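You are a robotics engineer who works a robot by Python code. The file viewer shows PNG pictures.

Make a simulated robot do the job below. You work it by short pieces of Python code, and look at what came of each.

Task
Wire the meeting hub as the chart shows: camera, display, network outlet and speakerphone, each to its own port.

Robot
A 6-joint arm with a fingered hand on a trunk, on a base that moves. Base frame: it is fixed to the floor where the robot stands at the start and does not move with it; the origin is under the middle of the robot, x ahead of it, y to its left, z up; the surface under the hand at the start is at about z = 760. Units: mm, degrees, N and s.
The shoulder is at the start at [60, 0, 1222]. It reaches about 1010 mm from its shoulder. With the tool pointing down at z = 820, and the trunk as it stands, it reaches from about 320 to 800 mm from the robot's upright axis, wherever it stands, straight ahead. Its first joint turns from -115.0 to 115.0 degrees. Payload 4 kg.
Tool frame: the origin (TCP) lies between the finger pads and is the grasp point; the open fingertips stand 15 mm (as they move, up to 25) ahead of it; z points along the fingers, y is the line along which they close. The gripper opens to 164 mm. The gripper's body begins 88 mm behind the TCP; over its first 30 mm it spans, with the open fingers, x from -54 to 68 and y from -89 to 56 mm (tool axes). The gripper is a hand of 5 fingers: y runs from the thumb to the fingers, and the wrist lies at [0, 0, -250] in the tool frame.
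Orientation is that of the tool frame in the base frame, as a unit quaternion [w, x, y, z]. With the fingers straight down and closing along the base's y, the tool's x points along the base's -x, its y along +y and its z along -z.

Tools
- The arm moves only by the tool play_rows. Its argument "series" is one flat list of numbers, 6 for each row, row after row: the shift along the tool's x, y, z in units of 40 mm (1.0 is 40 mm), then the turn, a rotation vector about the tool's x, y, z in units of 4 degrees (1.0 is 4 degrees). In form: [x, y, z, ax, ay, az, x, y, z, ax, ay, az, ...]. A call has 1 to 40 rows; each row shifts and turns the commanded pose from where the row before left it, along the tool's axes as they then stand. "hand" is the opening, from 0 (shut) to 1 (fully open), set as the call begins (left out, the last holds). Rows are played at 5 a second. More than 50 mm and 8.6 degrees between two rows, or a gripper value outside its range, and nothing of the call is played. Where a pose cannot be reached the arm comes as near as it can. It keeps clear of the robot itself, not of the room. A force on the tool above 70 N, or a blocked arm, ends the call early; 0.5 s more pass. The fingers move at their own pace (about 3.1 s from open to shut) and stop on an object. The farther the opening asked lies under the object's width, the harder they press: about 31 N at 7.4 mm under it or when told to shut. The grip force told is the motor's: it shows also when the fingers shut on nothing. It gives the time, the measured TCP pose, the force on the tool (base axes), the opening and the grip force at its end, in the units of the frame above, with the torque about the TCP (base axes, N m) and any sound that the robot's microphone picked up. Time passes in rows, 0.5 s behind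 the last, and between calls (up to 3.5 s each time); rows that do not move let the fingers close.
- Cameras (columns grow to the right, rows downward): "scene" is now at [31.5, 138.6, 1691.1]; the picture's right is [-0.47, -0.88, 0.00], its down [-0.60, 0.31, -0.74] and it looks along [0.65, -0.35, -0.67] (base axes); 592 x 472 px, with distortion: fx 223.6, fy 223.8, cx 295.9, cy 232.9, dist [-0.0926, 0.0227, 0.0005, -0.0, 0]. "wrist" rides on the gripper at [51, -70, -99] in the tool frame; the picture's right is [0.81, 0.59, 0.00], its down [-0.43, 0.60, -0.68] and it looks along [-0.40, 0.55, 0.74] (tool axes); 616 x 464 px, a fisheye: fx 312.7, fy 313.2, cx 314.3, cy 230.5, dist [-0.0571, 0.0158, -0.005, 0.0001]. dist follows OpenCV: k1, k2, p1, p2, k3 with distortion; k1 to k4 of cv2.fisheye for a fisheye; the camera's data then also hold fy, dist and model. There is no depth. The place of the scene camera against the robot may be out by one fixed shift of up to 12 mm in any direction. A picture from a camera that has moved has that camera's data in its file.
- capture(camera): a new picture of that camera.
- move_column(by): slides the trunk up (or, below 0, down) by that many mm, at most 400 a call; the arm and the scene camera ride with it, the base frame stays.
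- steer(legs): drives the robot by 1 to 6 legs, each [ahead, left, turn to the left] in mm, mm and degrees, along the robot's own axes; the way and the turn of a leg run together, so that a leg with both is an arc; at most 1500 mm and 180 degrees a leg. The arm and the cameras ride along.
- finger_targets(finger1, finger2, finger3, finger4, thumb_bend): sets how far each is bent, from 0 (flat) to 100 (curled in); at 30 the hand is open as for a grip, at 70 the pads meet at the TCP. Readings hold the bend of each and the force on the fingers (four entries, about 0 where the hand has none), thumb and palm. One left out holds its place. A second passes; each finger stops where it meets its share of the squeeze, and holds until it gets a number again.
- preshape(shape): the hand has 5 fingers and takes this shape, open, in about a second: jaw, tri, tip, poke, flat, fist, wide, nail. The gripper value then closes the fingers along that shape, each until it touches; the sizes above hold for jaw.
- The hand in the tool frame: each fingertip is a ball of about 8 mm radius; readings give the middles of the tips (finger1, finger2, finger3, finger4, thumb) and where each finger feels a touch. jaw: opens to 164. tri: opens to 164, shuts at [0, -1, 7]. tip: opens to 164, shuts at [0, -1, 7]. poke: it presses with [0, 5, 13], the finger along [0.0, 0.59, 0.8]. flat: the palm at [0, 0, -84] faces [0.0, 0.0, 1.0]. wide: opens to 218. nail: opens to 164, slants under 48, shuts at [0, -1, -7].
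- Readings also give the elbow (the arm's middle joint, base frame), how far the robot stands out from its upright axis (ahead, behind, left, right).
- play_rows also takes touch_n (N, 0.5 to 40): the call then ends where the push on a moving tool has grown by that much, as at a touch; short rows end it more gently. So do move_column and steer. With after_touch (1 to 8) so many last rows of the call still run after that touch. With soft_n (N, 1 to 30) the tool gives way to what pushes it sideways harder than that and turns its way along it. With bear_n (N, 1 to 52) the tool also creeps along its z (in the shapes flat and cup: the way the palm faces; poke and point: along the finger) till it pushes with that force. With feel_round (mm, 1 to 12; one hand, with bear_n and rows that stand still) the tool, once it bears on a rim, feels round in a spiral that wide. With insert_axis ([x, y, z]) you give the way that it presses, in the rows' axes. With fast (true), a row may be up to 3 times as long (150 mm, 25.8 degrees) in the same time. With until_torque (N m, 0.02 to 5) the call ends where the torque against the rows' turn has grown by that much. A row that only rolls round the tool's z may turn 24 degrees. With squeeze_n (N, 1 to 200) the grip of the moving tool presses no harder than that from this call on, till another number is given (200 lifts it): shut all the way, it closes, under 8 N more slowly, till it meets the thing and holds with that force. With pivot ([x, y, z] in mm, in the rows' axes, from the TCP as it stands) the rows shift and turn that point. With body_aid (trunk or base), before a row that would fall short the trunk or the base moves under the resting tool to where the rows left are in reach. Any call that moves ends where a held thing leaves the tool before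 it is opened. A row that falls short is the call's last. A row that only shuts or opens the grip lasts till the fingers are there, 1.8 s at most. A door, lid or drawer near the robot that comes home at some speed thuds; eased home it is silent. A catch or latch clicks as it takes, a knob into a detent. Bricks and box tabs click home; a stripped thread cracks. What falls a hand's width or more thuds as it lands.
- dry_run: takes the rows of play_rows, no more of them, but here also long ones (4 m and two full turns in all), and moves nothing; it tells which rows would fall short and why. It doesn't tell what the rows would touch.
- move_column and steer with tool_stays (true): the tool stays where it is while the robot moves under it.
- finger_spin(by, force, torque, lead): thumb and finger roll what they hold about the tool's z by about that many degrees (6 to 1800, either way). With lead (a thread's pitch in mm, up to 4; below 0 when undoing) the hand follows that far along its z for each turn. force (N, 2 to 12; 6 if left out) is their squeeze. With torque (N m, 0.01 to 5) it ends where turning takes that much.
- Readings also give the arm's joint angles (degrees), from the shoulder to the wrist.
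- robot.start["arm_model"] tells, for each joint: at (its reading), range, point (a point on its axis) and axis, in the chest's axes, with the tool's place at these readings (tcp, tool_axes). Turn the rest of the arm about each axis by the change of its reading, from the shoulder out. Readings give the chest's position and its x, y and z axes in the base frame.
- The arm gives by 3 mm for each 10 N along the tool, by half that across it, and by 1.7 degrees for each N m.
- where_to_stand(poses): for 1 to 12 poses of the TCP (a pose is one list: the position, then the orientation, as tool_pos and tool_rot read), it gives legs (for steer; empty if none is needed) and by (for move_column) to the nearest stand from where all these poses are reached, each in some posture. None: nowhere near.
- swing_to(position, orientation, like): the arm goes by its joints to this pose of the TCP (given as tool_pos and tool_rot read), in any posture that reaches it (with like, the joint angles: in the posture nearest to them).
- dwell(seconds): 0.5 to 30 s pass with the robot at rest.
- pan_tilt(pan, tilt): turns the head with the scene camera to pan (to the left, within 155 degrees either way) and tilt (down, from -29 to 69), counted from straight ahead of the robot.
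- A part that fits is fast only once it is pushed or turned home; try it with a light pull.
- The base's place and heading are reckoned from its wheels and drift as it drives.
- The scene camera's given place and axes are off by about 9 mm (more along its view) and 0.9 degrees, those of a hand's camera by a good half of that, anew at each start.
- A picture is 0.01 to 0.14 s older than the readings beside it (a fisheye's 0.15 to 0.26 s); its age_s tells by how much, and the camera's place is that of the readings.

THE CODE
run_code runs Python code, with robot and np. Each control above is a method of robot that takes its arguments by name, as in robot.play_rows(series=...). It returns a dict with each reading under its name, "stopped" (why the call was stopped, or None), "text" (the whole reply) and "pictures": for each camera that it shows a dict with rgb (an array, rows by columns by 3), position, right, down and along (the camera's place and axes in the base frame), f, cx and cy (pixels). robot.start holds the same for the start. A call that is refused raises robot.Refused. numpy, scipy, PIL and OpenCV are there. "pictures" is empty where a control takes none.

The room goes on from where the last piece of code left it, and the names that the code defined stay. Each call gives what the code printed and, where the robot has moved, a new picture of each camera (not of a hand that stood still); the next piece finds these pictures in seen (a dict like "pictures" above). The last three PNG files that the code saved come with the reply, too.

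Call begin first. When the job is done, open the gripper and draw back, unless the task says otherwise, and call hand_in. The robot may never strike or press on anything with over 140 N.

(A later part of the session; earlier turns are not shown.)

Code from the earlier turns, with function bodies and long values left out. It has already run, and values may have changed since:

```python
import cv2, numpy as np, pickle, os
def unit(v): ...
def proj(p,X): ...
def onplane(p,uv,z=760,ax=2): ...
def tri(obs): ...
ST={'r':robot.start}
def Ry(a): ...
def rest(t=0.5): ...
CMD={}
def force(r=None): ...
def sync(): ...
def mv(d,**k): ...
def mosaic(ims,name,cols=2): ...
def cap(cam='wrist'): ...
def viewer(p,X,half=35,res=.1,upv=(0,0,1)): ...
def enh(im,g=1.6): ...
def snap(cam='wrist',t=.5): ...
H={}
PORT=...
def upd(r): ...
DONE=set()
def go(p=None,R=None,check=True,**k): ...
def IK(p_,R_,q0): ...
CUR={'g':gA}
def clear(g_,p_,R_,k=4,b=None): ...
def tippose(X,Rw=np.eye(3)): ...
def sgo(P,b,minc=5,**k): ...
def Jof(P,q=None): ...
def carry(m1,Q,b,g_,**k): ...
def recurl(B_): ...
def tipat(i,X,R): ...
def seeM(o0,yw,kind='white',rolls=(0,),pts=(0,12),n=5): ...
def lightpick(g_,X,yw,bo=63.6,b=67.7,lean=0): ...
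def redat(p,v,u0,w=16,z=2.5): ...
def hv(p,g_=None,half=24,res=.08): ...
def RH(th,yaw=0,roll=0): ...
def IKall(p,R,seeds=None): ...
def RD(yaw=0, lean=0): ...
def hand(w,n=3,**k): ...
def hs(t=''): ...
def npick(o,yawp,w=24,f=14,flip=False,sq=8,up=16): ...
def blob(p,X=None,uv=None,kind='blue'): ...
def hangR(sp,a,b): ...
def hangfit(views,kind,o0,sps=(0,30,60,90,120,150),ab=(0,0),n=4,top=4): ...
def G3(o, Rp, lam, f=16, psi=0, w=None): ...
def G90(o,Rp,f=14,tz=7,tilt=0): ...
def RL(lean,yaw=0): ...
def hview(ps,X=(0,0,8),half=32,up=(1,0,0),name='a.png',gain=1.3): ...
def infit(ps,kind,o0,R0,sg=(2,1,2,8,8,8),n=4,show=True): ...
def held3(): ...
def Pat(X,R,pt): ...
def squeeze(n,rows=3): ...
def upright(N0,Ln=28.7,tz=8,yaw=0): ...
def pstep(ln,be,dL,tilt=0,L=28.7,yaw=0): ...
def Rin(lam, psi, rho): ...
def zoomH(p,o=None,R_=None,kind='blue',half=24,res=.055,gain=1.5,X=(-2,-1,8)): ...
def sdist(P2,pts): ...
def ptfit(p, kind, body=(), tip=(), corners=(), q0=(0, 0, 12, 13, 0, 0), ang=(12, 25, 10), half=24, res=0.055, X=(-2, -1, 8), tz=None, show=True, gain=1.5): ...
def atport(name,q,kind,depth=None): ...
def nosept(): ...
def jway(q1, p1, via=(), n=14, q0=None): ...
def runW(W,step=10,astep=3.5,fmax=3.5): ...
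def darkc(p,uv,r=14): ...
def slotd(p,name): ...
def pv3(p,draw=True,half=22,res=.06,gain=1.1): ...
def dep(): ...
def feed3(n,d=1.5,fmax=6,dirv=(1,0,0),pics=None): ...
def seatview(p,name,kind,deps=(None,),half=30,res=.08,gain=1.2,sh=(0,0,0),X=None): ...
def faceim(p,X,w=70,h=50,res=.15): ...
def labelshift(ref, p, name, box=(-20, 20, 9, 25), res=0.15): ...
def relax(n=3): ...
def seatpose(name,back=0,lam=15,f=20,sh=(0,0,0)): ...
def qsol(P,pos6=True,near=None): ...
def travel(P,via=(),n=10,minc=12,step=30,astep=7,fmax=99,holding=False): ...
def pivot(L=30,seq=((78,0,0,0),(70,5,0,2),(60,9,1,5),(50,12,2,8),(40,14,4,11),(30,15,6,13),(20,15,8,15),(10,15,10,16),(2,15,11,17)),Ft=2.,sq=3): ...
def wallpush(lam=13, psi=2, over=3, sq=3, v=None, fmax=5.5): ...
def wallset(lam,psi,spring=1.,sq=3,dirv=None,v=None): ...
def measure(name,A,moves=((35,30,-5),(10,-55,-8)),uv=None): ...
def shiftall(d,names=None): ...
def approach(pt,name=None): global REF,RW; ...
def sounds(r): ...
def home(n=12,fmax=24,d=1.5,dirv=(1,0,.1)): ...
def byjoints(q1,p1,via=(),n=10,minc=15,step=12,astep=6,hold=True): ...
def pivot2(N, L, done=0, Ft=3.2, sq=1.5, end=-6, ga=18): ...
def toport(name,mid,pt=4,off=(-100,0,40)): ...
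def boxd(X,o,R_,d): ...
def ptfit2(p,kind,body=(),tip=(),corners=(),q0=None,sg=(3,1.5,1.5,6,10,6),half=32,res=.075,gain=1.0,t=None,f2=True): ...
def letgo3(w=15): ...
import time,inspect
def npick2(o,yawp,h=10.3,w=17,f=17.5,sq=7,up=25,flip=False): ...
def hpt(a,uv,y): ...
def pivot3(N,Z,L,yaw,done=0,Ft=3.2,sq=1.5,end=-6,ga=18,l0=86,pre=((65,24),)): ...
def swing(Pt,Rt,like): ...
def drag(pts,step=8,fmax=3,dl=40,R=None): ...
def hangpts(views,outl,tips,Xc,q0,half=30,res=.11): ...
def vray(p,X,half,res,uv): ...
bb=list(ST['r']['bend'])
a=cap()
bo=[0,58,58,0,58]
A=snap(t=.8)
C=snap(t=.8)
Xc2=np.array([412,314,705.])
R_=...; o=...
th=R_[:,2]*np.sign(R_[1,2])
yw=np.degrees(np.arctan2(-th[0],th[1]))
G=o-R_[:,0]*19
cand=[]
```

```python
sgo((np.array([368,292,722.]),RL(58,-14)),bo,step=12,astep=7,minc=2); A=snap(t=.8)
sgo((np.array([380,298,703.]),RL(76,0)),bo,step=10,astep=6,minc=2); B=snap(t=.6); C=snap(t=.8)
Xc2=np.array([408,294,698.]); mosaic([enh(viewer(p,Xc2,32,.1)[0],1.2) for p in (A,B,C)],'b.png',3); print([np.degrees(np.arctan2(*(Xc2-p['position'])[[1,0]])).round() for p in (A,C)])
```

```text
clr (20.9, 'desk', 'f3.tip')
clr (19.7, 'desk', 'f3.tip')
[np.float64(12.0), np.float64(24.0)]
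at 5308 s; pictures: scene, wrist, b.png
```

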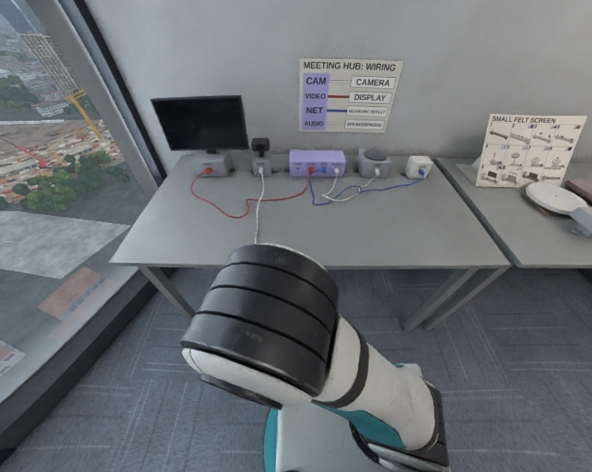

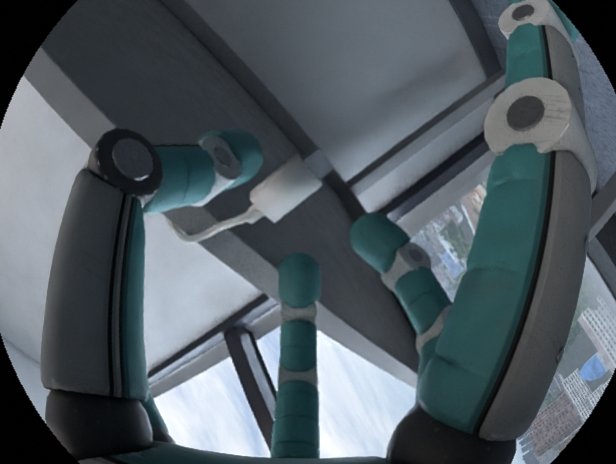

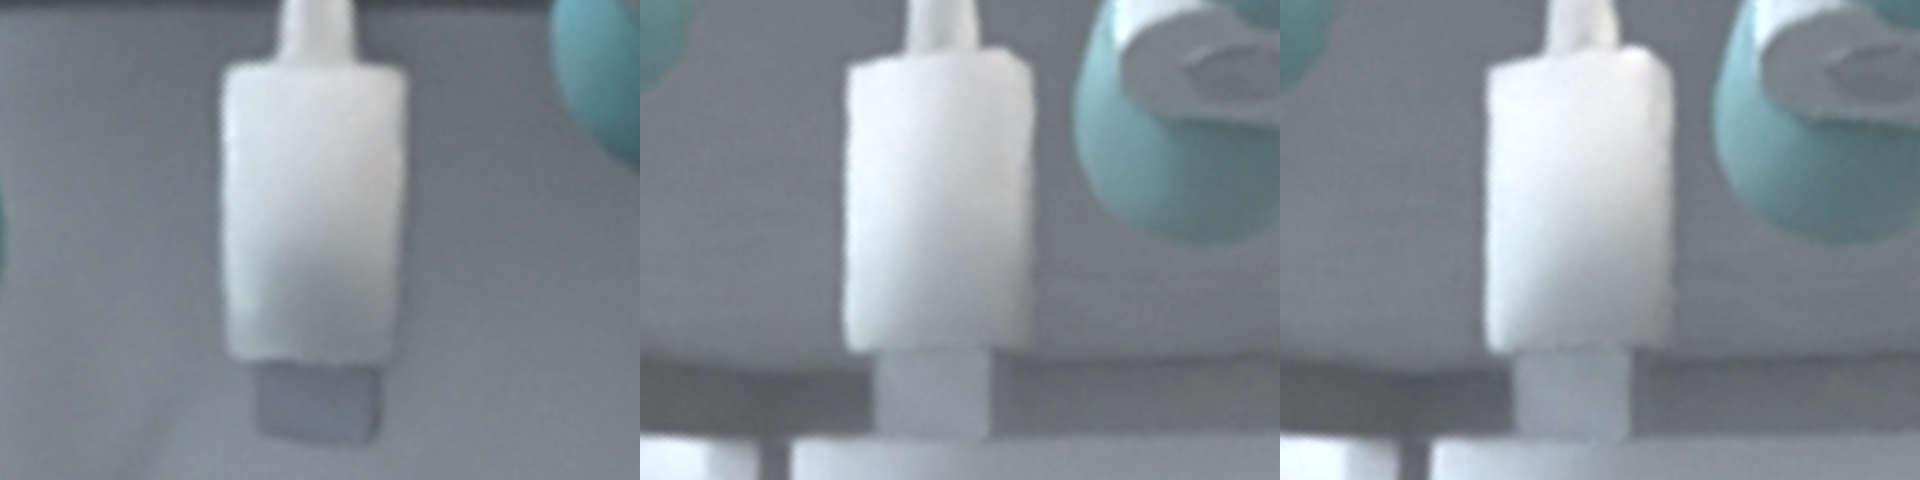

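```python
o,R_=hangpts([A,C],[[(222,80),(224,200),(229,345),(408,80),(404,200),(398,345),(380,64),(245,62),(240,360)],[(207,80),(205,200),(207,335),(393,80),(393,200),(393,330),(360,47),(225,62),(225,352)]],[[(254,400),(383,400),(320,438)],[(235,400),(350,400),(295,441)]],Xc2,[408,294,686],half=32,res=.1)
th=R_[:,2]*np.sign(R_[0,2]); na=np.degrees(np.arctan2(th[1],th[0])); G=o-R_[:,0]*18.5; print(na,G.round(1))
for y_ in (-50,-62,-75):
    for ln in (92,100,108,116):
        P=Pat(G,RL(ln,y_),[0,-1.5,7]); print(y_,ln,clear(None,*P,k=1,b=[0,63,63,0,63])[0],[Jof((P[0]+[0,0,dz],P[1]))[[1,3,4,5,6]].tolist() for dz in (250,400)])
print(ST['r']['trunk travel left (down, up)'])
```

```text
25.3 [402.7 293.6 687.2 -10.    1.   -3.3]
25.3 [402.7 293.6 687.2 170.    1.   -3.3]
27.4 [401.8 293.3 687.4  48.1   0.9  -1.1]
27.4 [401.8 293.3 687.4  48.1   0.9  -1.1]
-10.117839763532439 [401.6 293.3 705.6]
-50 92 (-4.0, 'desk', 'f3.2') [[29.0, 96.0, -73.0, 115.0, 39.0], [20.0, 87.0, -82.0, 119.0, 19.0]]
-50 100 (-0.8, 'desk', 'f3.2') [[32.0, 98.0, -78.0, 119.0, 40.0], [22.0, 90.0, -89.0, 121.0, 20.0]]
-50 108 (2.6, 'desk', 'f3.2') [[35.0, 99.0, -83.0, 123.0, 42.0], [23.0, 94.0, -95.0, 123.0, 21.0]]
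-50 116 (6.2, 'desk', 'f3.2') [[38.0, 100.0, -89.0, 127.0, 42.0], [24.0, 97.0, -101.0, 126.0, 21.0]]
-62 92 (-11.0, 'desk', 'f3.1') [[36.0, 86.0, -69.0, 123.0, 38.0], [28.0, 76.0, -81.0, 128.0, 16.0]]
-62 100 (-6.4, 'desk', 'f3.1') [[38.0, 88.0, -74.0, 127.0, 38.0], [29.0, 80.0, -88.0, 129.0, 16.0]]
-62 108 (0.7, 'desk', 'f3.1') [[41.0, 89.0, -80.0, 130.0, 38.0], [29.0, 84.0, -94.0, 131.0, 16.0]]
-62 116 (4.2, 'desk', 'f3.2') [[43.0, 91.0, -85.0, 134.0, 37.0], [30.0, 88.0, -100.0, 133.0, 15.0]]
-75 92 (-13.9, 'desk', 'f3.1') [[42.0, 75.0, -65.0, 133.0, 36.0], [36.0, 64.0, -82.0, 138.0, 12.0]]
-75 100 (-6.9, 'desk', 'f3.1') [[45.0, 77.0, -71.0, 136.0, 35.0], [36.0, 68.0, -89.0, 139.0, 11.0]]
-75 108 (0.5, 'desk', 'f3.1') [[46.0, 79.0, -77.0, 138.0, 33.0], [36.0, 73.0, -95.0, 140.0, 9.0]]
-75 116 (4.2, 'desk', 'f3.2') [[48.0, 82.0, -83.0, 141.0, 32.0], [36.0, 78.0, -102.0, 141.0, 8.0]]
[-391.0, 599.0]
at 5308 s; pictures: a.png
```

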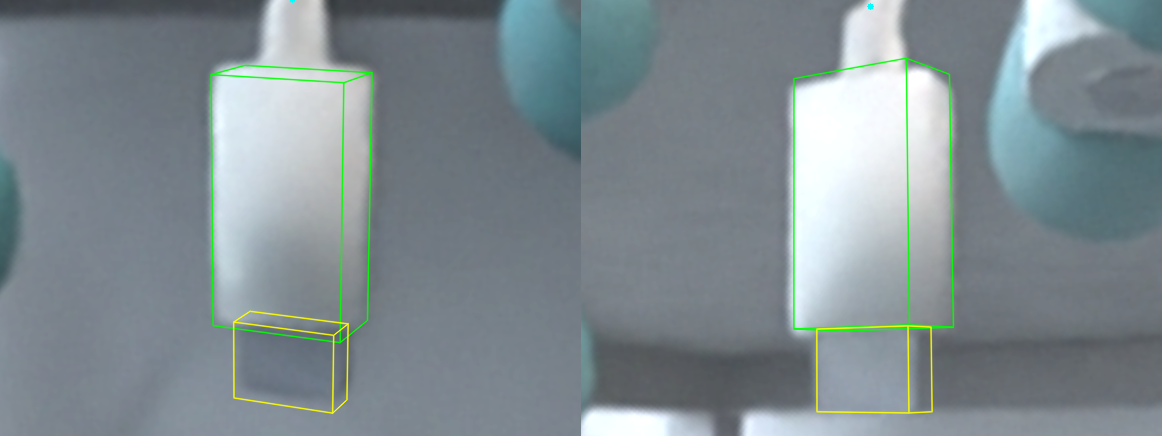

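```python
mv([-24,0,0],step=12,show=False); r=upd(robot.steer(legs=[[0,-140,0]])); rest(.5); sync(); G=G+[1,-1.5,0]; b3=[0,62,62,0,62]
cand=[]
for y_ in (40,44,48):
    for ln in (78,83,88):
        P=Pat(G,RL(ln,y_),[0,-1.5,7]); c=clear(None,*P,k=1,b=b3)[0]; J=IK(*P,np.array([-60,35,0,135,-155,76,87.])).round(); print(y_,ln,c,J[[3,4,5]])
        if c[0]>0 and J[5]<79.5 and J[3]<145 and J[4]>-162.5: cand.append((-y_,-c[0],ln))
y_,_,ln=sorted(cand)[0]; y_=-y_; P=Pat(G,RL(ln,y_),[0,-1.5,7]); print(y_,ln)
upd(robot.play_rows(series=[0.]*6,hand=34/164,squeeze_n=6))
sgo((np.array([362,275,708.]),RL(76,15)),b3,step=25,astep=7,minc=1); sgo((P[0]+[-24,-8,0],RL(ln,y_-8)),b3,step=10,astep=6,minc=0); A=snap(t=.5)
sgo(P,b3,step=4,minc=-1); a=snap(t=.5); hs(); mosaic([zoomH(p,half=32,res=.1,gain=1.2)[0] for p in (A,a)],'a.png',2)
hand(0,9,squeeze_n=6); hs('shut'); b=cap(); print(ST['r'].get('touch')); mosaic([zoomH(b,half=32,res=.075,gain=1.2)[0]],'b.png',1)
```

```text
40 78 (12.5, 'desk', 'f5.1') [ 136. -157.   66.]
40 83 (15.2, 'desk', 'f5.1') [ 135. -157.   74.]
40 88 (17.5, 'desk', 'f5.1') [ 134. -158.   82.]
44 78 (10.0, 'desk', 'f5.1') [ 137. -164.   66.]
44 83 (13.6, 'desk', 'f5.1') [ 136. -165.   74.]
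44 88 (16.7, 'desk', 'f5.1') [ 135. -165.   82.]
48 78 (7.5, 'desk', 'f5.1') [ 137. -172.   66.]
48 83 (11.5, 'desk', 'f5.1') [ 137. -172.   74.]
48 88 (15.5, 'desk', 'f5.1') [ 135. -172.   82.]
40 83
clr (43.5, 'desk', 'f5.tip')
clr (30.9, 'desk', 'f5.tip')
clr (15.2, 'desk', 'f5.1')
 w 33.6 gF 0.0 ff [0.0, 0.0, 0.0, 0.0, 0.0, 0.1] F [ 0.3  0.1 -0.4] p [395.3 288.4 706.7] tips [[15.2, 19.8, 7.6], [-14.3, 20.0, 5.1], [-0.3, -25.1, 6.8]] None
shut w 6.6 gF 6.0 ff [0.0, 4.4, 2.8, 0.0, 6.2, 0.1] F [-0.1 -0.2 -0.1] p [395.3 288.4 706.7] tips [[6.6, 9.5, 7.1], [-7.8, 10.6, 6.1], [-0.4, -9.6, 7.0]] None
[None, [4.8, 4.9, 6.5], [-6.2, 6.0, 7.3], None, [0.5, -4.9, 6.1]]
at 5323 s; pictures: scene, wrist, a.png, b.png
```

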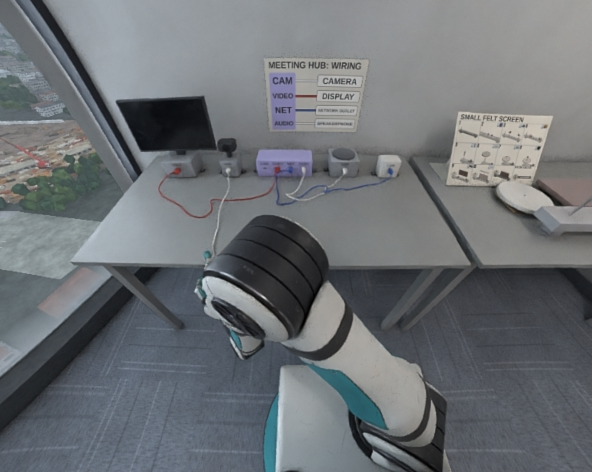

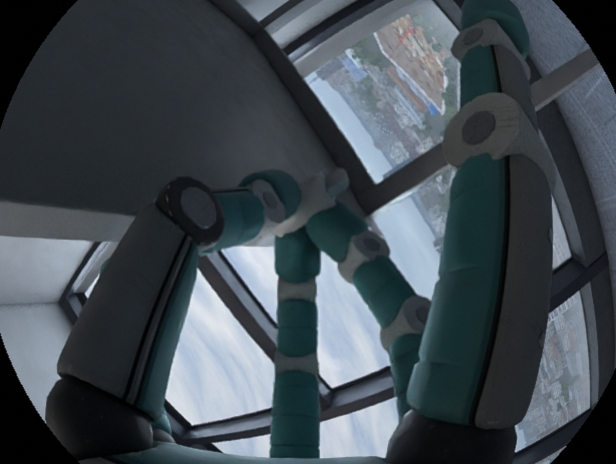

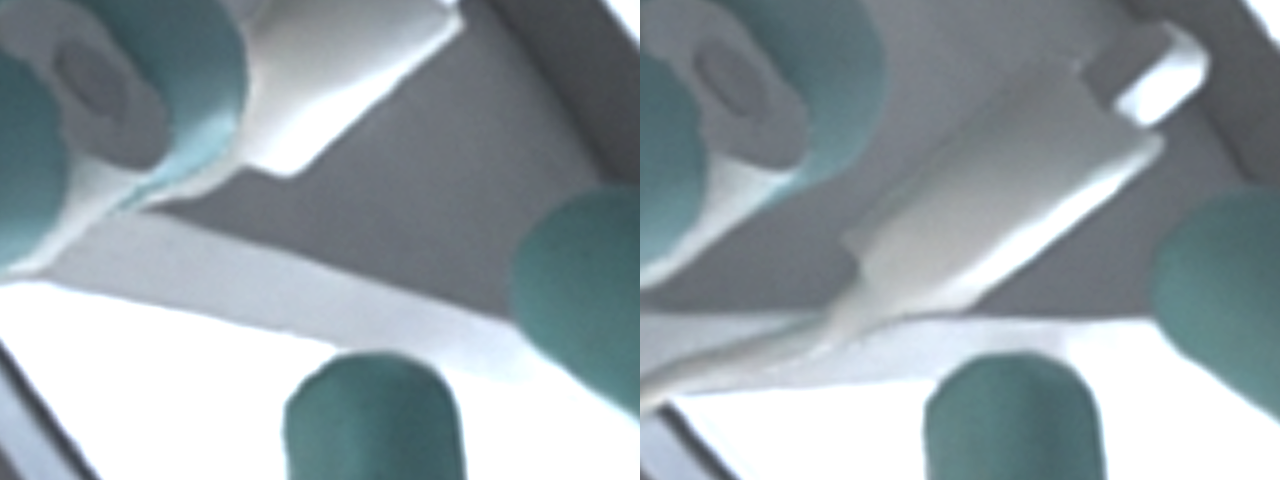

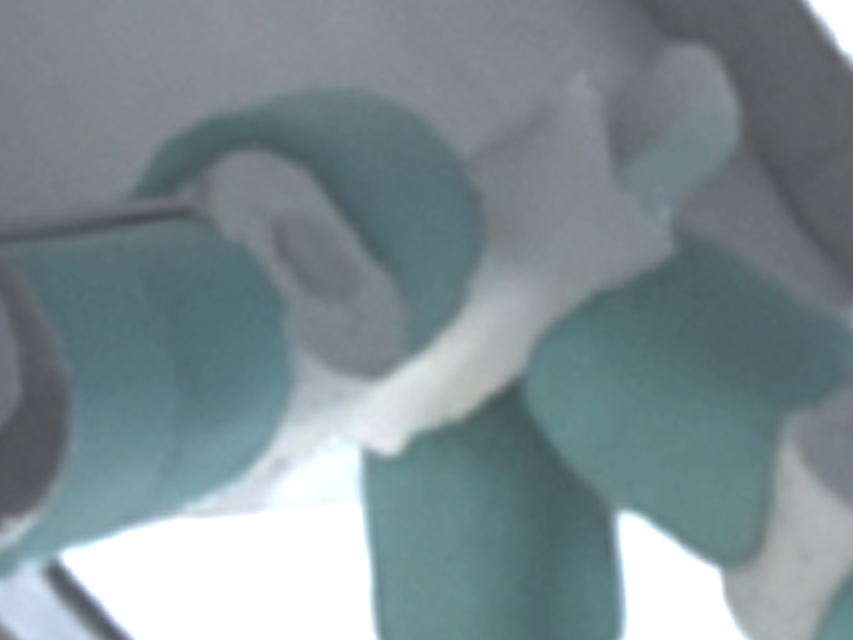

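```python
bb=[27,70,70,27,70]; H['kind']='white'
for P in [(np.array([388,290,712.]),RL(80,15)),(np.array([388,292,745.]),RL(78,5)),(np.array([394,294,785.]),RL(76,0)),(np.array([415,294,806.]),RL(78,0))]: sgo(P,bb,step=12,astep=7,minc=1)
hs(); assert held3()
def pivot4(N,L,done=3,Ft=2.8,sq=1.8,end=-6,ga=18,l0=86):
    t=np.array(ST['r']['fingertips']); GC=((t[1]+t[2])/2+t[4])/2; NP=GC+L*np.array([np.cos(np.radians(done)),0,np.sin(np.radians(done))])
    sgo(Pat([N[0],N[1],767],RL(l0),NP),bb,step=6,astep=4,minc=1); squeeze(sq,2)
    mv([0,0,-8],step=1,touch_n=1.5,show=False); rest(.5); hs('down'); b0=l0-90+done; G0=CMD['p']+CMD['R']@GC; N0=G0-L*np.array([-np.sin(np.radians(b0)),0,np.cos(np.radians(b0))]); print('N0',N0.round(1)); N0[2]=min(N0[2],761.5); dL=1.
    for ln,be,g_ in [(l0,b,0) for b in np.arange(b0+7,38,9)]+[(ln,40,ga*f) for ln,f in ((80,.2),(68,.55),(56,.85),(45,1),(40+end,1))]:
        d=unit(np.array([-np.tan(np.radians(be)),np.tan(np.radians(g_))/np.cos(np.radians(be)),1.])); P=Pat(N0+d*(L-dL),RL(ln),GC)
        go(*P,step=2,astep=3,show=False); rest(.5); F=force(); print(ln,round(be),round(dL,1),F.round(1),ST['r']['finger forces'][:5]); dL=min(3.,dL+np.clip(((Ft if be<39 else 2)-F[2])*.35,-.7,.8)+.1)
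        if ST['r']['finger forces'][4]<.6: print('lost'); break
    mv([0,0,2],step=1,show=False); squeeze(9,3); mv([15,0,35],step=8,show=False); a=snap(t=.6); hs(); print(ST['r'].get('touch')); mosaic([zoomH(a,half=32,res=.075,gain=1.1)[0]],'a.png',1); return a
a=pivot4([441,294],27)
```

```text
clr (21.8, 'desk', 'f5.2')
clr (15.0, 'desk', 'f5.tip')
clr (12.9, 'desk', 'f5.tip')
clr (14.8, 'desk', 'f1.tip')
 w 6.9 gF 6.3 ff [0.0, 5.3, 2.6, 0.0, 7.3, 0.0] F [0.7 0.1 0.7] p [416.2 294.6 804.6] tips [[6.6, 9.0, 6.8], [-6.8, 10.6, 6.0], [-0.6, -11.5, 6.5]] None
clr (8.8, 'desk', 'f2.1')
t 5332.0 pos [435.  295.3 786.9] dcmd [0. 0. 0.] [0. 0. 0.] F [-0.8  0.7  1.1] w 6.3 J [ -73   36    0  112 -102   78   59] STOP: stopped in row 8: the force on the tool changed by as much as was asked; the commanded pose now lies on the row's line, as far along as the tool got []
down w 6.2 gF 1.8 ff [0.0, 2.9, 1.0, 0.1, 2.7, 0.1] F [-0.4  0.2  0.7] p [435.6 297.5 787.2] tips [[6.3, 10.9, 6.8], [-7.6, 11.4, 7.1], [-0.6, -11.5, 6.5]] None
N0 [441.  294.5 759.8]
86 6 1.0 [-0.  -0.3  0.4] [0.1, 2.0, 1.0, 0.0, 2.6]
86 15 1.9 [ 0.1 -0.   2.4] [0.0, 2.2, 1.1, 0.0, 2.5]
86 24 2.1 [0.6 0.1 3.3] [0.0, 3.7, 1.4, 0.0, 2.8]
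86 33 2.1 [-0.7 -0.   1.9] [0.0, 2.8, 1.3, 0.0, 2.7]
80 40 2.5 [-0.3 -0.4 -0.2] [0.0, 0.5, 1.4, 0.0, 1.4]
68 40 3.0 [-0.  0. -0.] [0.0, 0.1, 1.6, 0.1, 1.2]
56 40 3.0 [0.2 0.1 0.2] [0.0, 0.0, 1.9, 0.0, 1.2]
45 40 3.0 [-0.1 -0.1  0.6] [0.0, 0.1, 1.9, 0.1, 1.3]
34 40 3.0 [-0.2  0.1  1.1] [0.0, 0.0, 2.8, 0.1, 2.0]
 w 5.3 gF 6.4 ff [0.0, 0.9, 5.1, 0.0, 4.9, 0.1] F [ 0.  -0.2 -0.3] p [439.3 303.4 820.5] tips [[3.9, 4.9, 4.9], [-8.2, 10.7, 7.4], [-0.1, -7.8, 5.6]] None
[None, [-2.8, 3.3, 5.1], [-5.5, 6.4, 7.1], None, [-2.1, -1.5, 5.7]]
at 5352 s; pictures: scene, wrist, a.png
```

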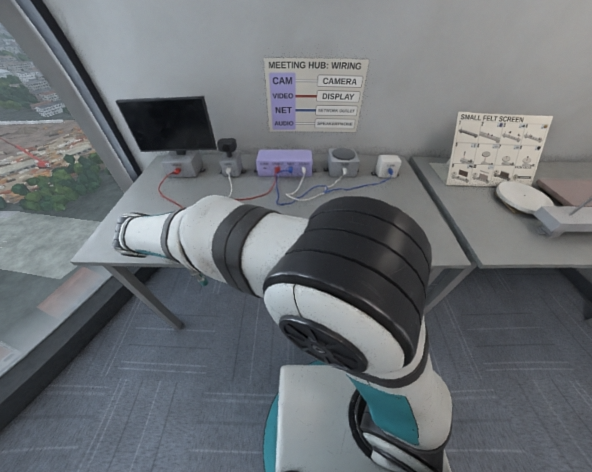

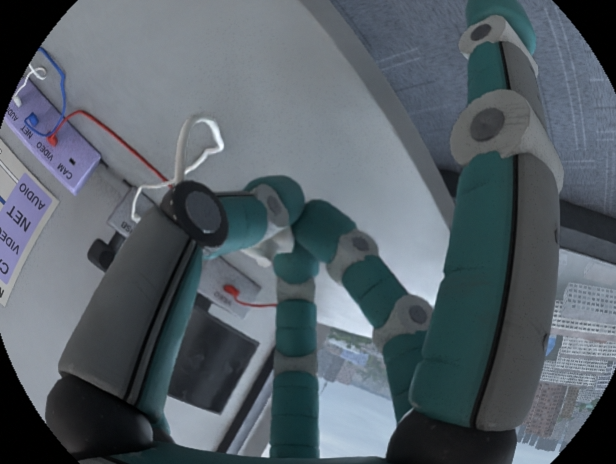

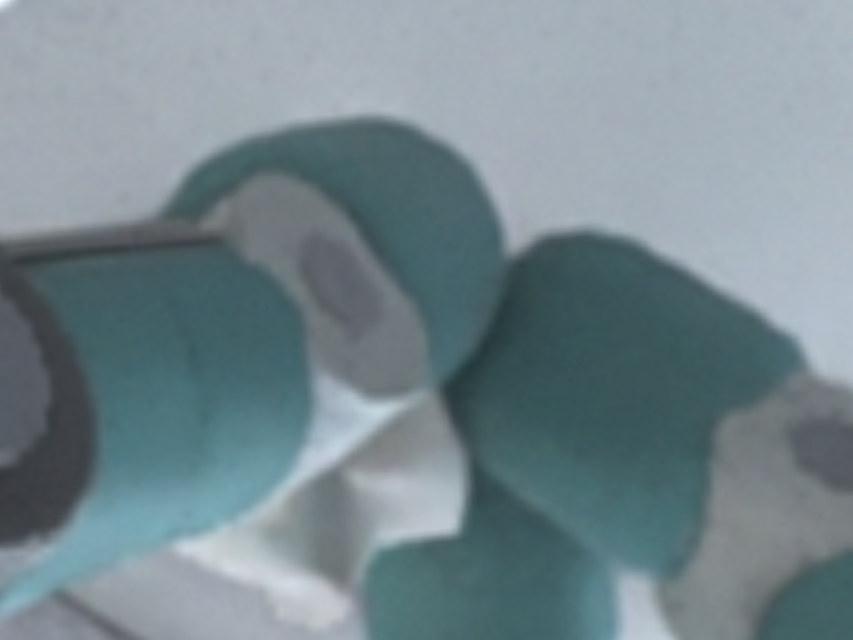

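```python
squeeze(12,2); ptfit2(a,'white',body=[(442,400),(466,460),(464,515),(400,541)],corners=[((-1,-1,-1),(462,533)),((-1,0,0),(338,508)),((-1.27,0,0),(312,603))],q0=(-7,-1,14,5,10,25),sg=(2,1,2.5,5,8,5))
CUR['port']='CAM'; P=tippose(PORT['CAM']+[-75,5,25],Ry(7)); q1=IKall(*P,seeds=([-20,40,0,80,50,-36,120],))[0][1]; print(q1)
k=dict(step=22,astep=7.5)
ok_=byjoints([0,66,40],[590,240,890],n=4,**k) and byjoints([q1[4]*.6,62,q1[6]-10],[620,220,890],n=3,**k) and byjoints(q1[4:],P[0],via=[(P[0][0]-80,180,895)],n=9,step=18,astep=6)
squeeze(18,2); A=snap(t=.6); hs(); sgo((CMD['p']+[18,28,-8],CMD['R']),bb,step=8,minc=3); B=snap(t=.6); sgo((CMD['p']+[0,-36,-4],CMD['R']),bb,step=8,minc=3); C=snap(t=.6)
X=PORT['CAM']; ob=[(p,darkc(p,proj(p,X[None])[0])) for p in (A,B,C)]; X,e=tri(ob); print(X.round(1),e,[onplane(p,u,886.,ax=0)[0].round(1) for p,u in ob]); mosaic([enh(viewer(p,X,25,.16)[0],1) for p,_ in ob],'b.png',3)
mosaic([zoomH(C,half=32,res=.075,gain=1.0)[0],zoomH(C,H['o'],H['R'],'white',half=32,res=.075,gain=1.0)[0]],'a.png',2)
```

```text
q [-8.6 -1.7 15.4  3.   1.5 26.3] sd [0.5 0.4 0.8 3.2 1.7 3.5] res [-3.7  2.3  1.7 -0.4 -0.7 -0.2 -0.1  0.7  3.  -0.7 -0.6  2.6 -0.8 -0.7  0.6 -0.4 -1.1  0.3] tip [-8.7 -2.5 30.4]
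[-32.  38.   0.  93.  49. -41. 118.]
J [-37.  30.   0.  69.  -0.  66.  40.]
J [-25.  29.   0.  73.  30.  62. 108.]
J [-32.  38.   0.  94.  48. -41. 119.]
 w 4.4 gF 12.9 ff [0.1, 3.0, 8.6, 0.0, 10.1, 0.0] F [ 0.1 -0.1 -0. ] p [780.5 140.1 833.7] tips [[2.6, 3.2, 2.6], [-7.0, 12.2, 7.2], [-0.2, -5.7, 5.0]] None
clr (17.6, 'desk', 'f3.0')
clr (15.2, 'desk', 'f3.0')
[888.7 147.1 803.7] [[-0.9, -2.2], [0.2, 0.6], [0.8, 1.8]] [array([886. , 146.4, 803.5]), array([886. , 147.2, 806.1]), array([886. , 146.7, 807. ])]
at 5376 s; pictures: scene, wrist, b.png, a.png
```

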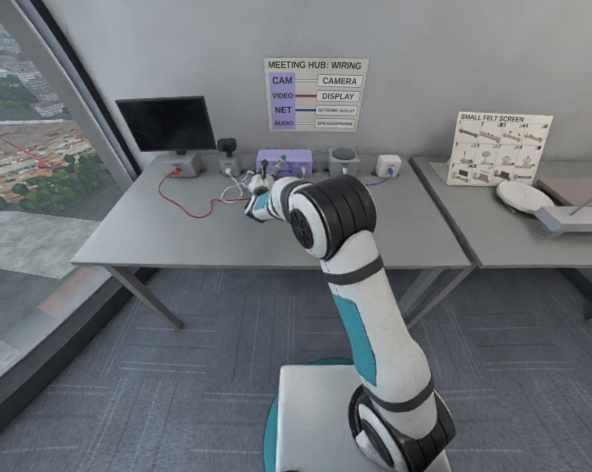

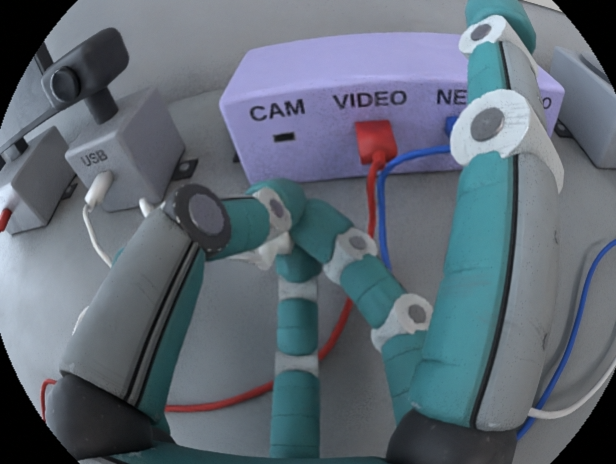

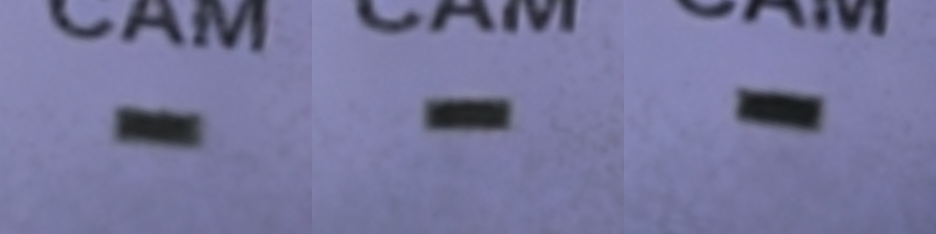

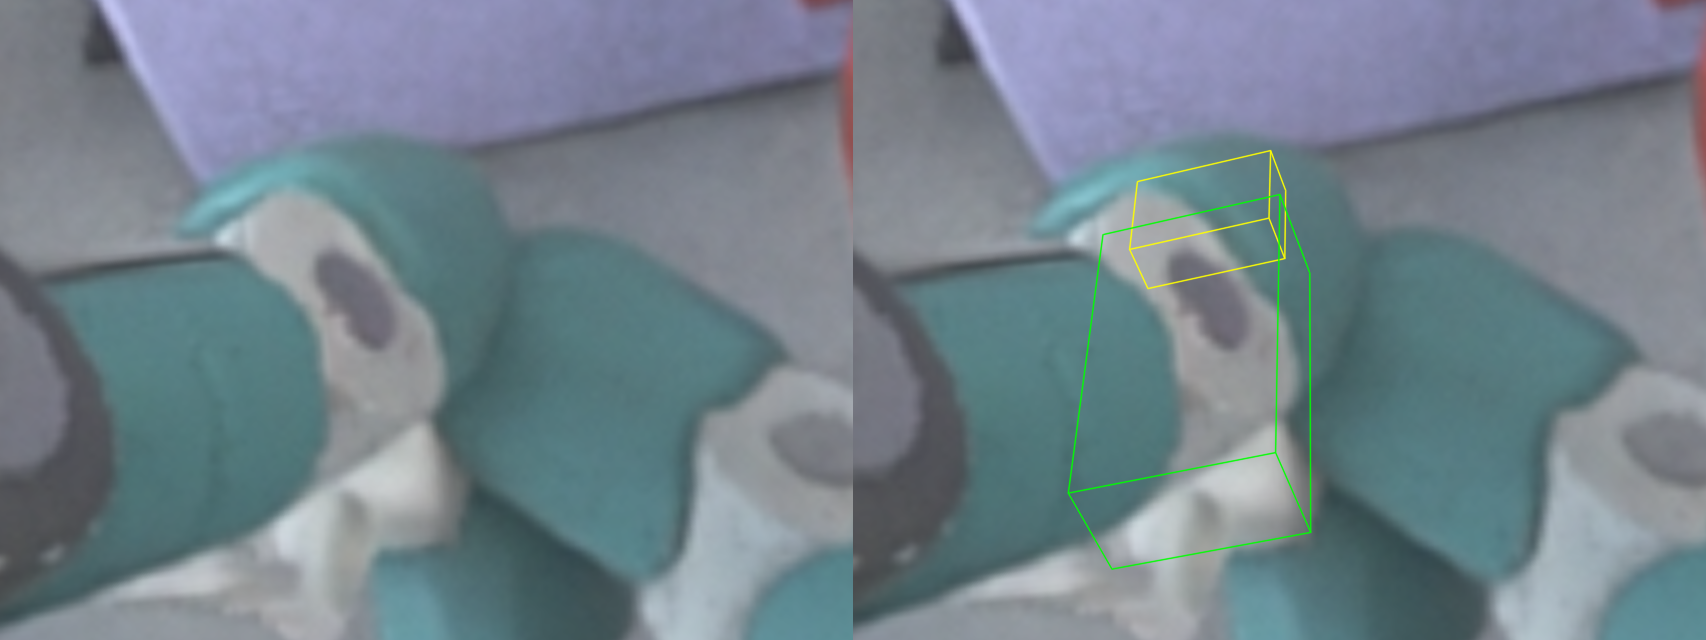

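```python
ptfit2(C,'white',body=[(467,495),(461,525),(400,549),(440,545)],corners=[((-1,-1,-1),(457,543)),((-1,0,0),(340,512)),((-1.27,0,0),(320,615))],q0=(-7.5,-1,15,6,11,27),sg=(2,1,2,4,5,4))
PORT['CAM']=np.array([886.5,146.8,805.8]); pt=[p for p in (2,4,6,8,10) if clear(None,*tippose(PORT['CAM']+[-3,0,0],Ry(p)),k=1,b=bb)[0][0]>-1][0]; print(pt,clear(None,*tippose(PORT['CAM']+[8,0,0],Ry(pt)),k=3,b=bb)); RW=Ry(pt)
sgo(tippose(PORT['CAM']+[-18,0,3],RW),bb,step=7,minc=-3); REF=snap(t=.6)
sgo(tippose(PORT['CAM']+[-3.5,0,0],RW),bb,step=3,minc=-4,touch_n=3); c=snap(t=.5); pics=[c]
feed3(8,1.4,4.5,pics=pics); mosaic([pv3(REF,res=.08),pv3(c,res=.08),pv3(pics[-1],res=.08)],'a.png',3)
```

```text
q [-8.4 -0.9 17.8  6.8 10.3 25.3] sd [0.5 0.4 0.6 3.1 2.5 3. ] res [ 0.4  0.   0.  -0.4  0.1  0.3  0.1  0.8  0.4 -1.1 -0.4 -0.7 -0.4  0.1  1.4  0.2 -0.1 -0.4] tip [-3.9 -0.7 31.1]
2 [(-0.7, 'redplug', 'f2.1'), (2.1, 'desk', 'f3.0'), (6.9, 'hub', 'f2.tip')]
clr (5.1, 'desk', 'f3.0')
clr (2.1, 'desk', 'f3.0')
tip [-4.9  0.5 -1.7] F [-1.   0.3 -0.2] ff [0.0, 3.1, 8.7, 0.1, 9.8] w 4.4
tip [-2.4  0.2  0.1] F [-1.1  0.  -0.4] ff [0.0, 3.2, 8.6, 0.0, 9.8] w 4.4
tip [-0.6 -0.   0.9] F [-1.3  0.3 -0.5] ff [0.0, 3.2, 8.5, 0.0, 9.9] w 4.4
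tip [0.2 0.1 0.5] F [-1.7  0.2 -0.4] ff [0.0, 4.0, 8.4, 0.1, 10.6] w 4.0
tip [ 2.1 -0.6  0.5] F [-3.  -0.5 -0.4] ff [0.1, 7.0, 11.3, 0.1, 14.6] w 4.2
tip [ 3.2 -0.6 -0.4] F [-6.5 -2.3  0.7] ff [0.0, 7.9, 11.6, 0.0, 15.6] w 4.3
at 5387 s; pictures: scene, wrist, a.png
```

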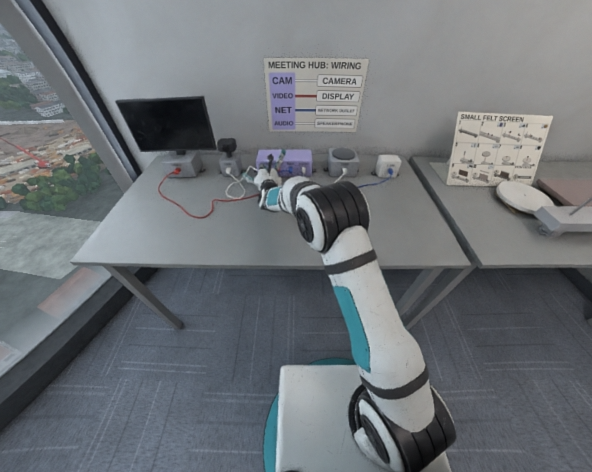

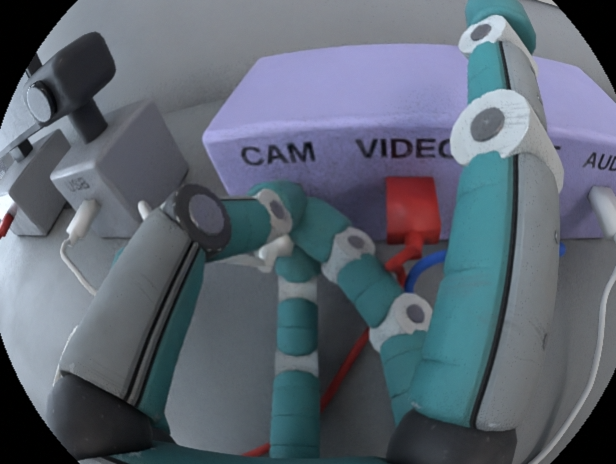

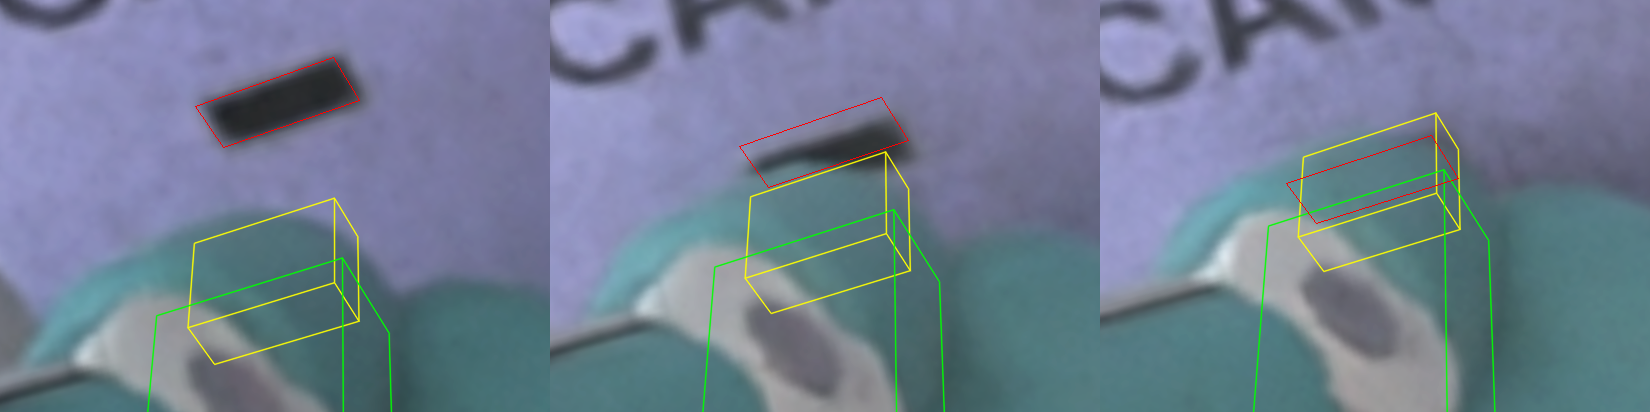

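```python
sn=home(n=11,fmax=15,d=1.4,dirv=(1,-.08,0)); a=cap(); mosaic([zoomH(a,H['o'],H['R'],'white',half=32,res=.1,gain=1.1)[0]],'a.png',1); print(sn)
```

```text
tip [ 4.2 -0.3 -1.4] F [-7.4 -2.3  0.9] ff [0.1, 8.2, 11.8, 0.0, 16.0] w 4.2
tip [ 4.6 -1.1 -0.6] F [-9.8 -3.5  0.7] ff [0.1, 8.4, 12.4, 0.0, 16.6] w 4.3
tip [ 5.  -1.3 -0.7] F [-11.1  -3.1   0.8] ff [0.0, 8.5, 12.8, 0.1, 16.9] w 4.3
tip [ 6.8 -2.2 -0.5] F [-13.   -3.8   1.1] ff [0.1, 8.7, 13.2, 0.0, 17.7] w 4.2
tip [ 7.1 -2.3 -0.5] F [-13.5  -3.6   0.7] ff [0.0, 8.8, 13.3, 0.1, 17.7] w 4.2
tip [ 8.9 -1.5 -0.4] F [-12.9  -4.7   1.2] ff [0.0, 9.3, 13.4, 0.0, 18.2] w 4.3
   SOUND ['heard: snap']
tip [11.6 -0.8 -1.2] F [-12.   -3.4   1.3] ff [0.1, 8.3, 13.3, 0.0, 17.9] w 4.3
after [-13.2  -3.3   1.1]
True
at 5396 s; pictures: scene, wrist, a.png
```

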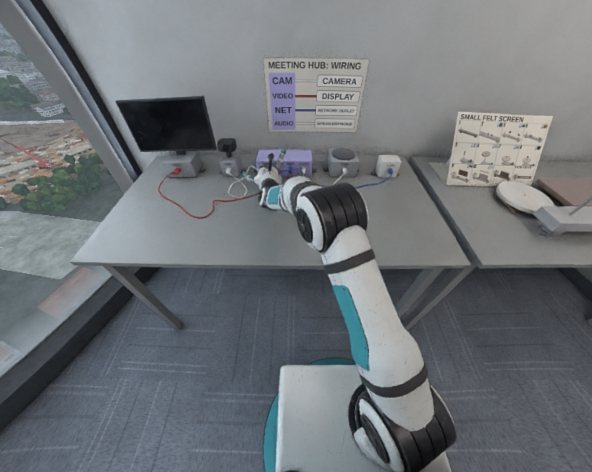

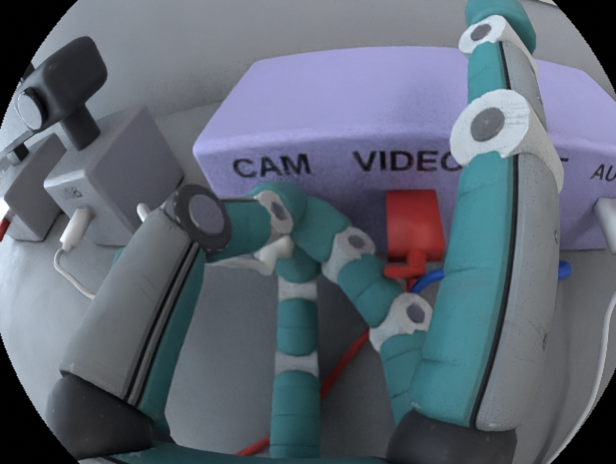

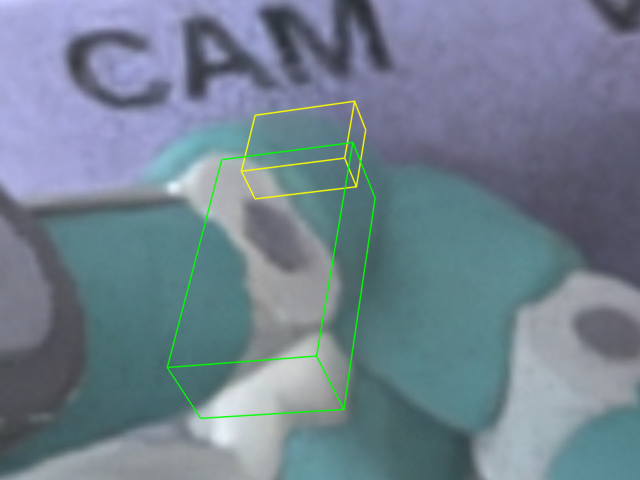

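```python
DONE.add('CAM'); relax(3); squeeze(5,2); hand(17,4); mv([-24,0,1],step=4,show=False); mv([-50,0,8],step=8,touch_n=3,show=False); b=cap(); hs()
mv([-70,-15,15],step=10,touch_n=3,show=False); hs(); mv([-30,-10,60],step=15,show=False); hs(); hand(110,5); c=snap(t=.5)
mosaic([b['rgb'],c['rgb']],'b.png',2); mosaic([enh(viewer(c,np.array([880,130,804.]),260,.4)[0],1.0)],'a.png',1)
```

```text
relaxed [-0.1  0.8 -1.2]
 w 17.9 gF 0.1 ff [0.0, 0.0, 0.0, 0.0, 0.0, 0.0] F [ 0.8  0.5 -0.3] p [793.3 134.9 820.2] tips [[10.3, 13.2, 6.5], [-9.1, 13.4, 5.3], [0.5, -17.4, 5.8]] None
 w 17.9 gF 0.1 ff [0.0, 0.0, 0.0, 0.0, 0.0, 0.0] F [-0.3 -0.5  0.6] p [723.3 120.2 833.9] tips [[10.3, 13.2, 6.5], [-9.1, 13.4, 5.3], [0.5, -17.4, 5.8]] None
 w 17.9 gF 0.1 ff [0.0, 0.0, 0.0, 0.0, 0.0, 0.0] F [ 0.2 -0.3  0.4] p [692.8 108.9 895.9] tips [[10.3, 13.2, 6.5], [-9.1, 13.4, 5.3], [0.5, -17.4, 5.8]] None
at 5415 s; pictures: scene, wrist, b.png, a.png
```

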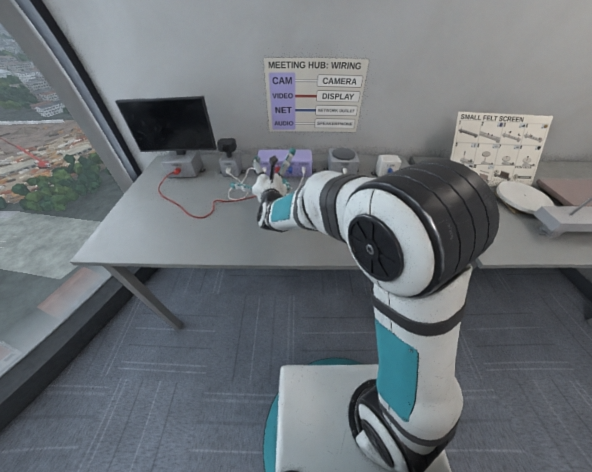

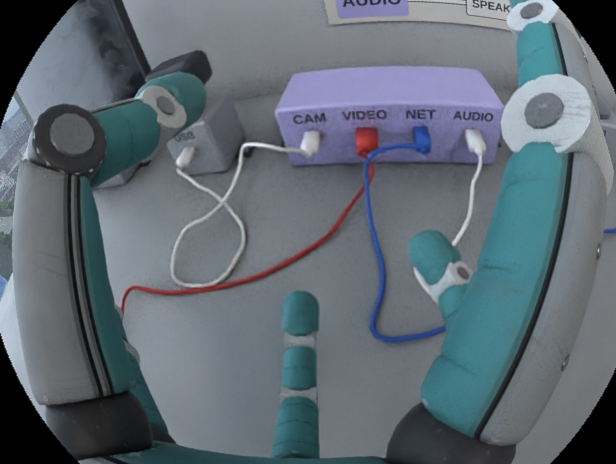

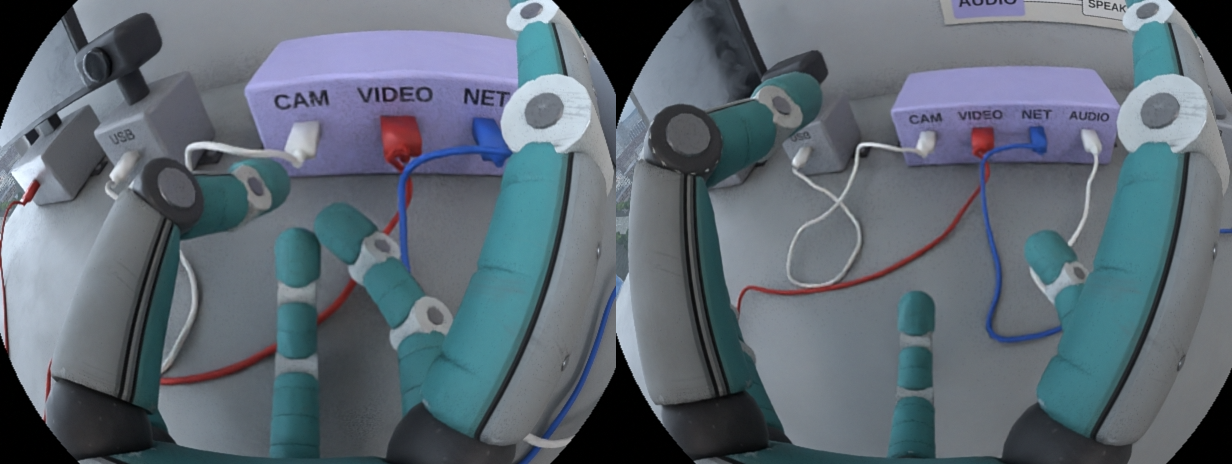

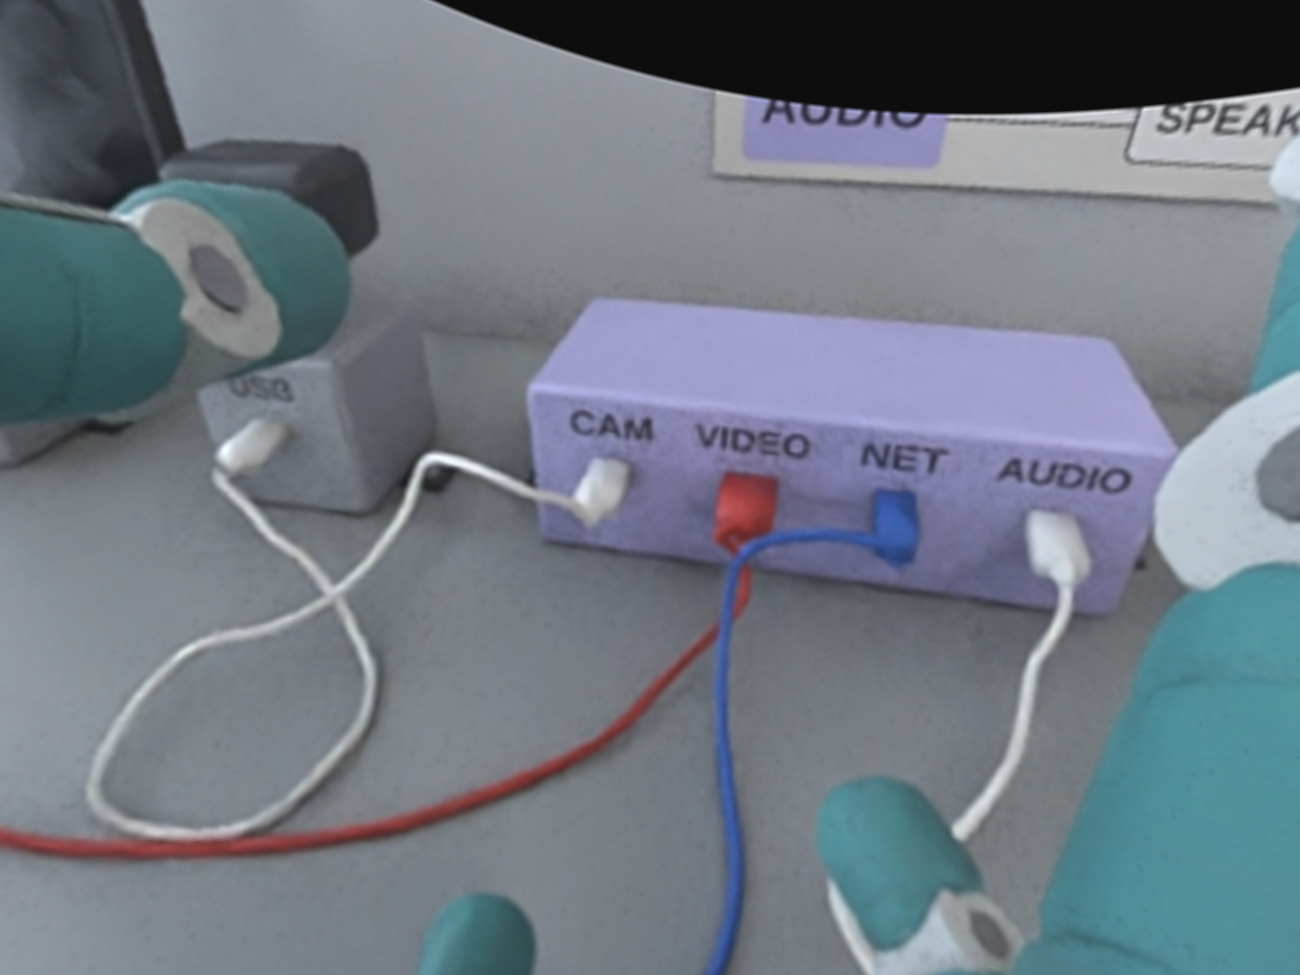

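```python
r=upd(robot.move_column(by=120)); print(r['stopped'], r['ft_force'])
```

```text
None [0.3, -0.3, 0.5]
at 5417 s; pictures: scene, wrist
```

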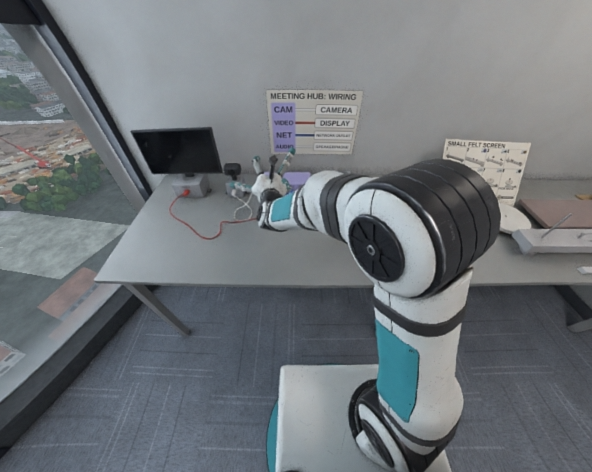

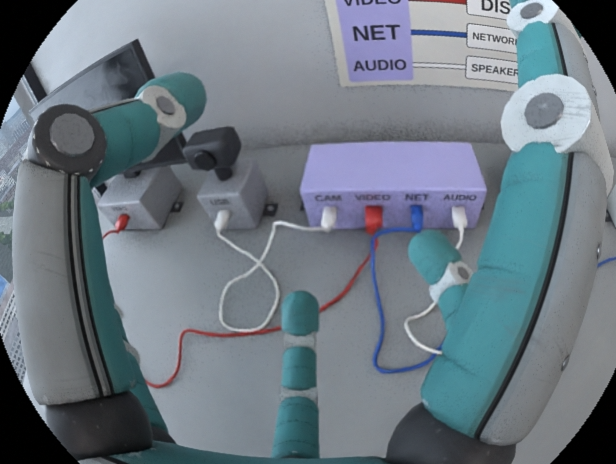

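Request:
hand_in()

```text
Handed in.
```

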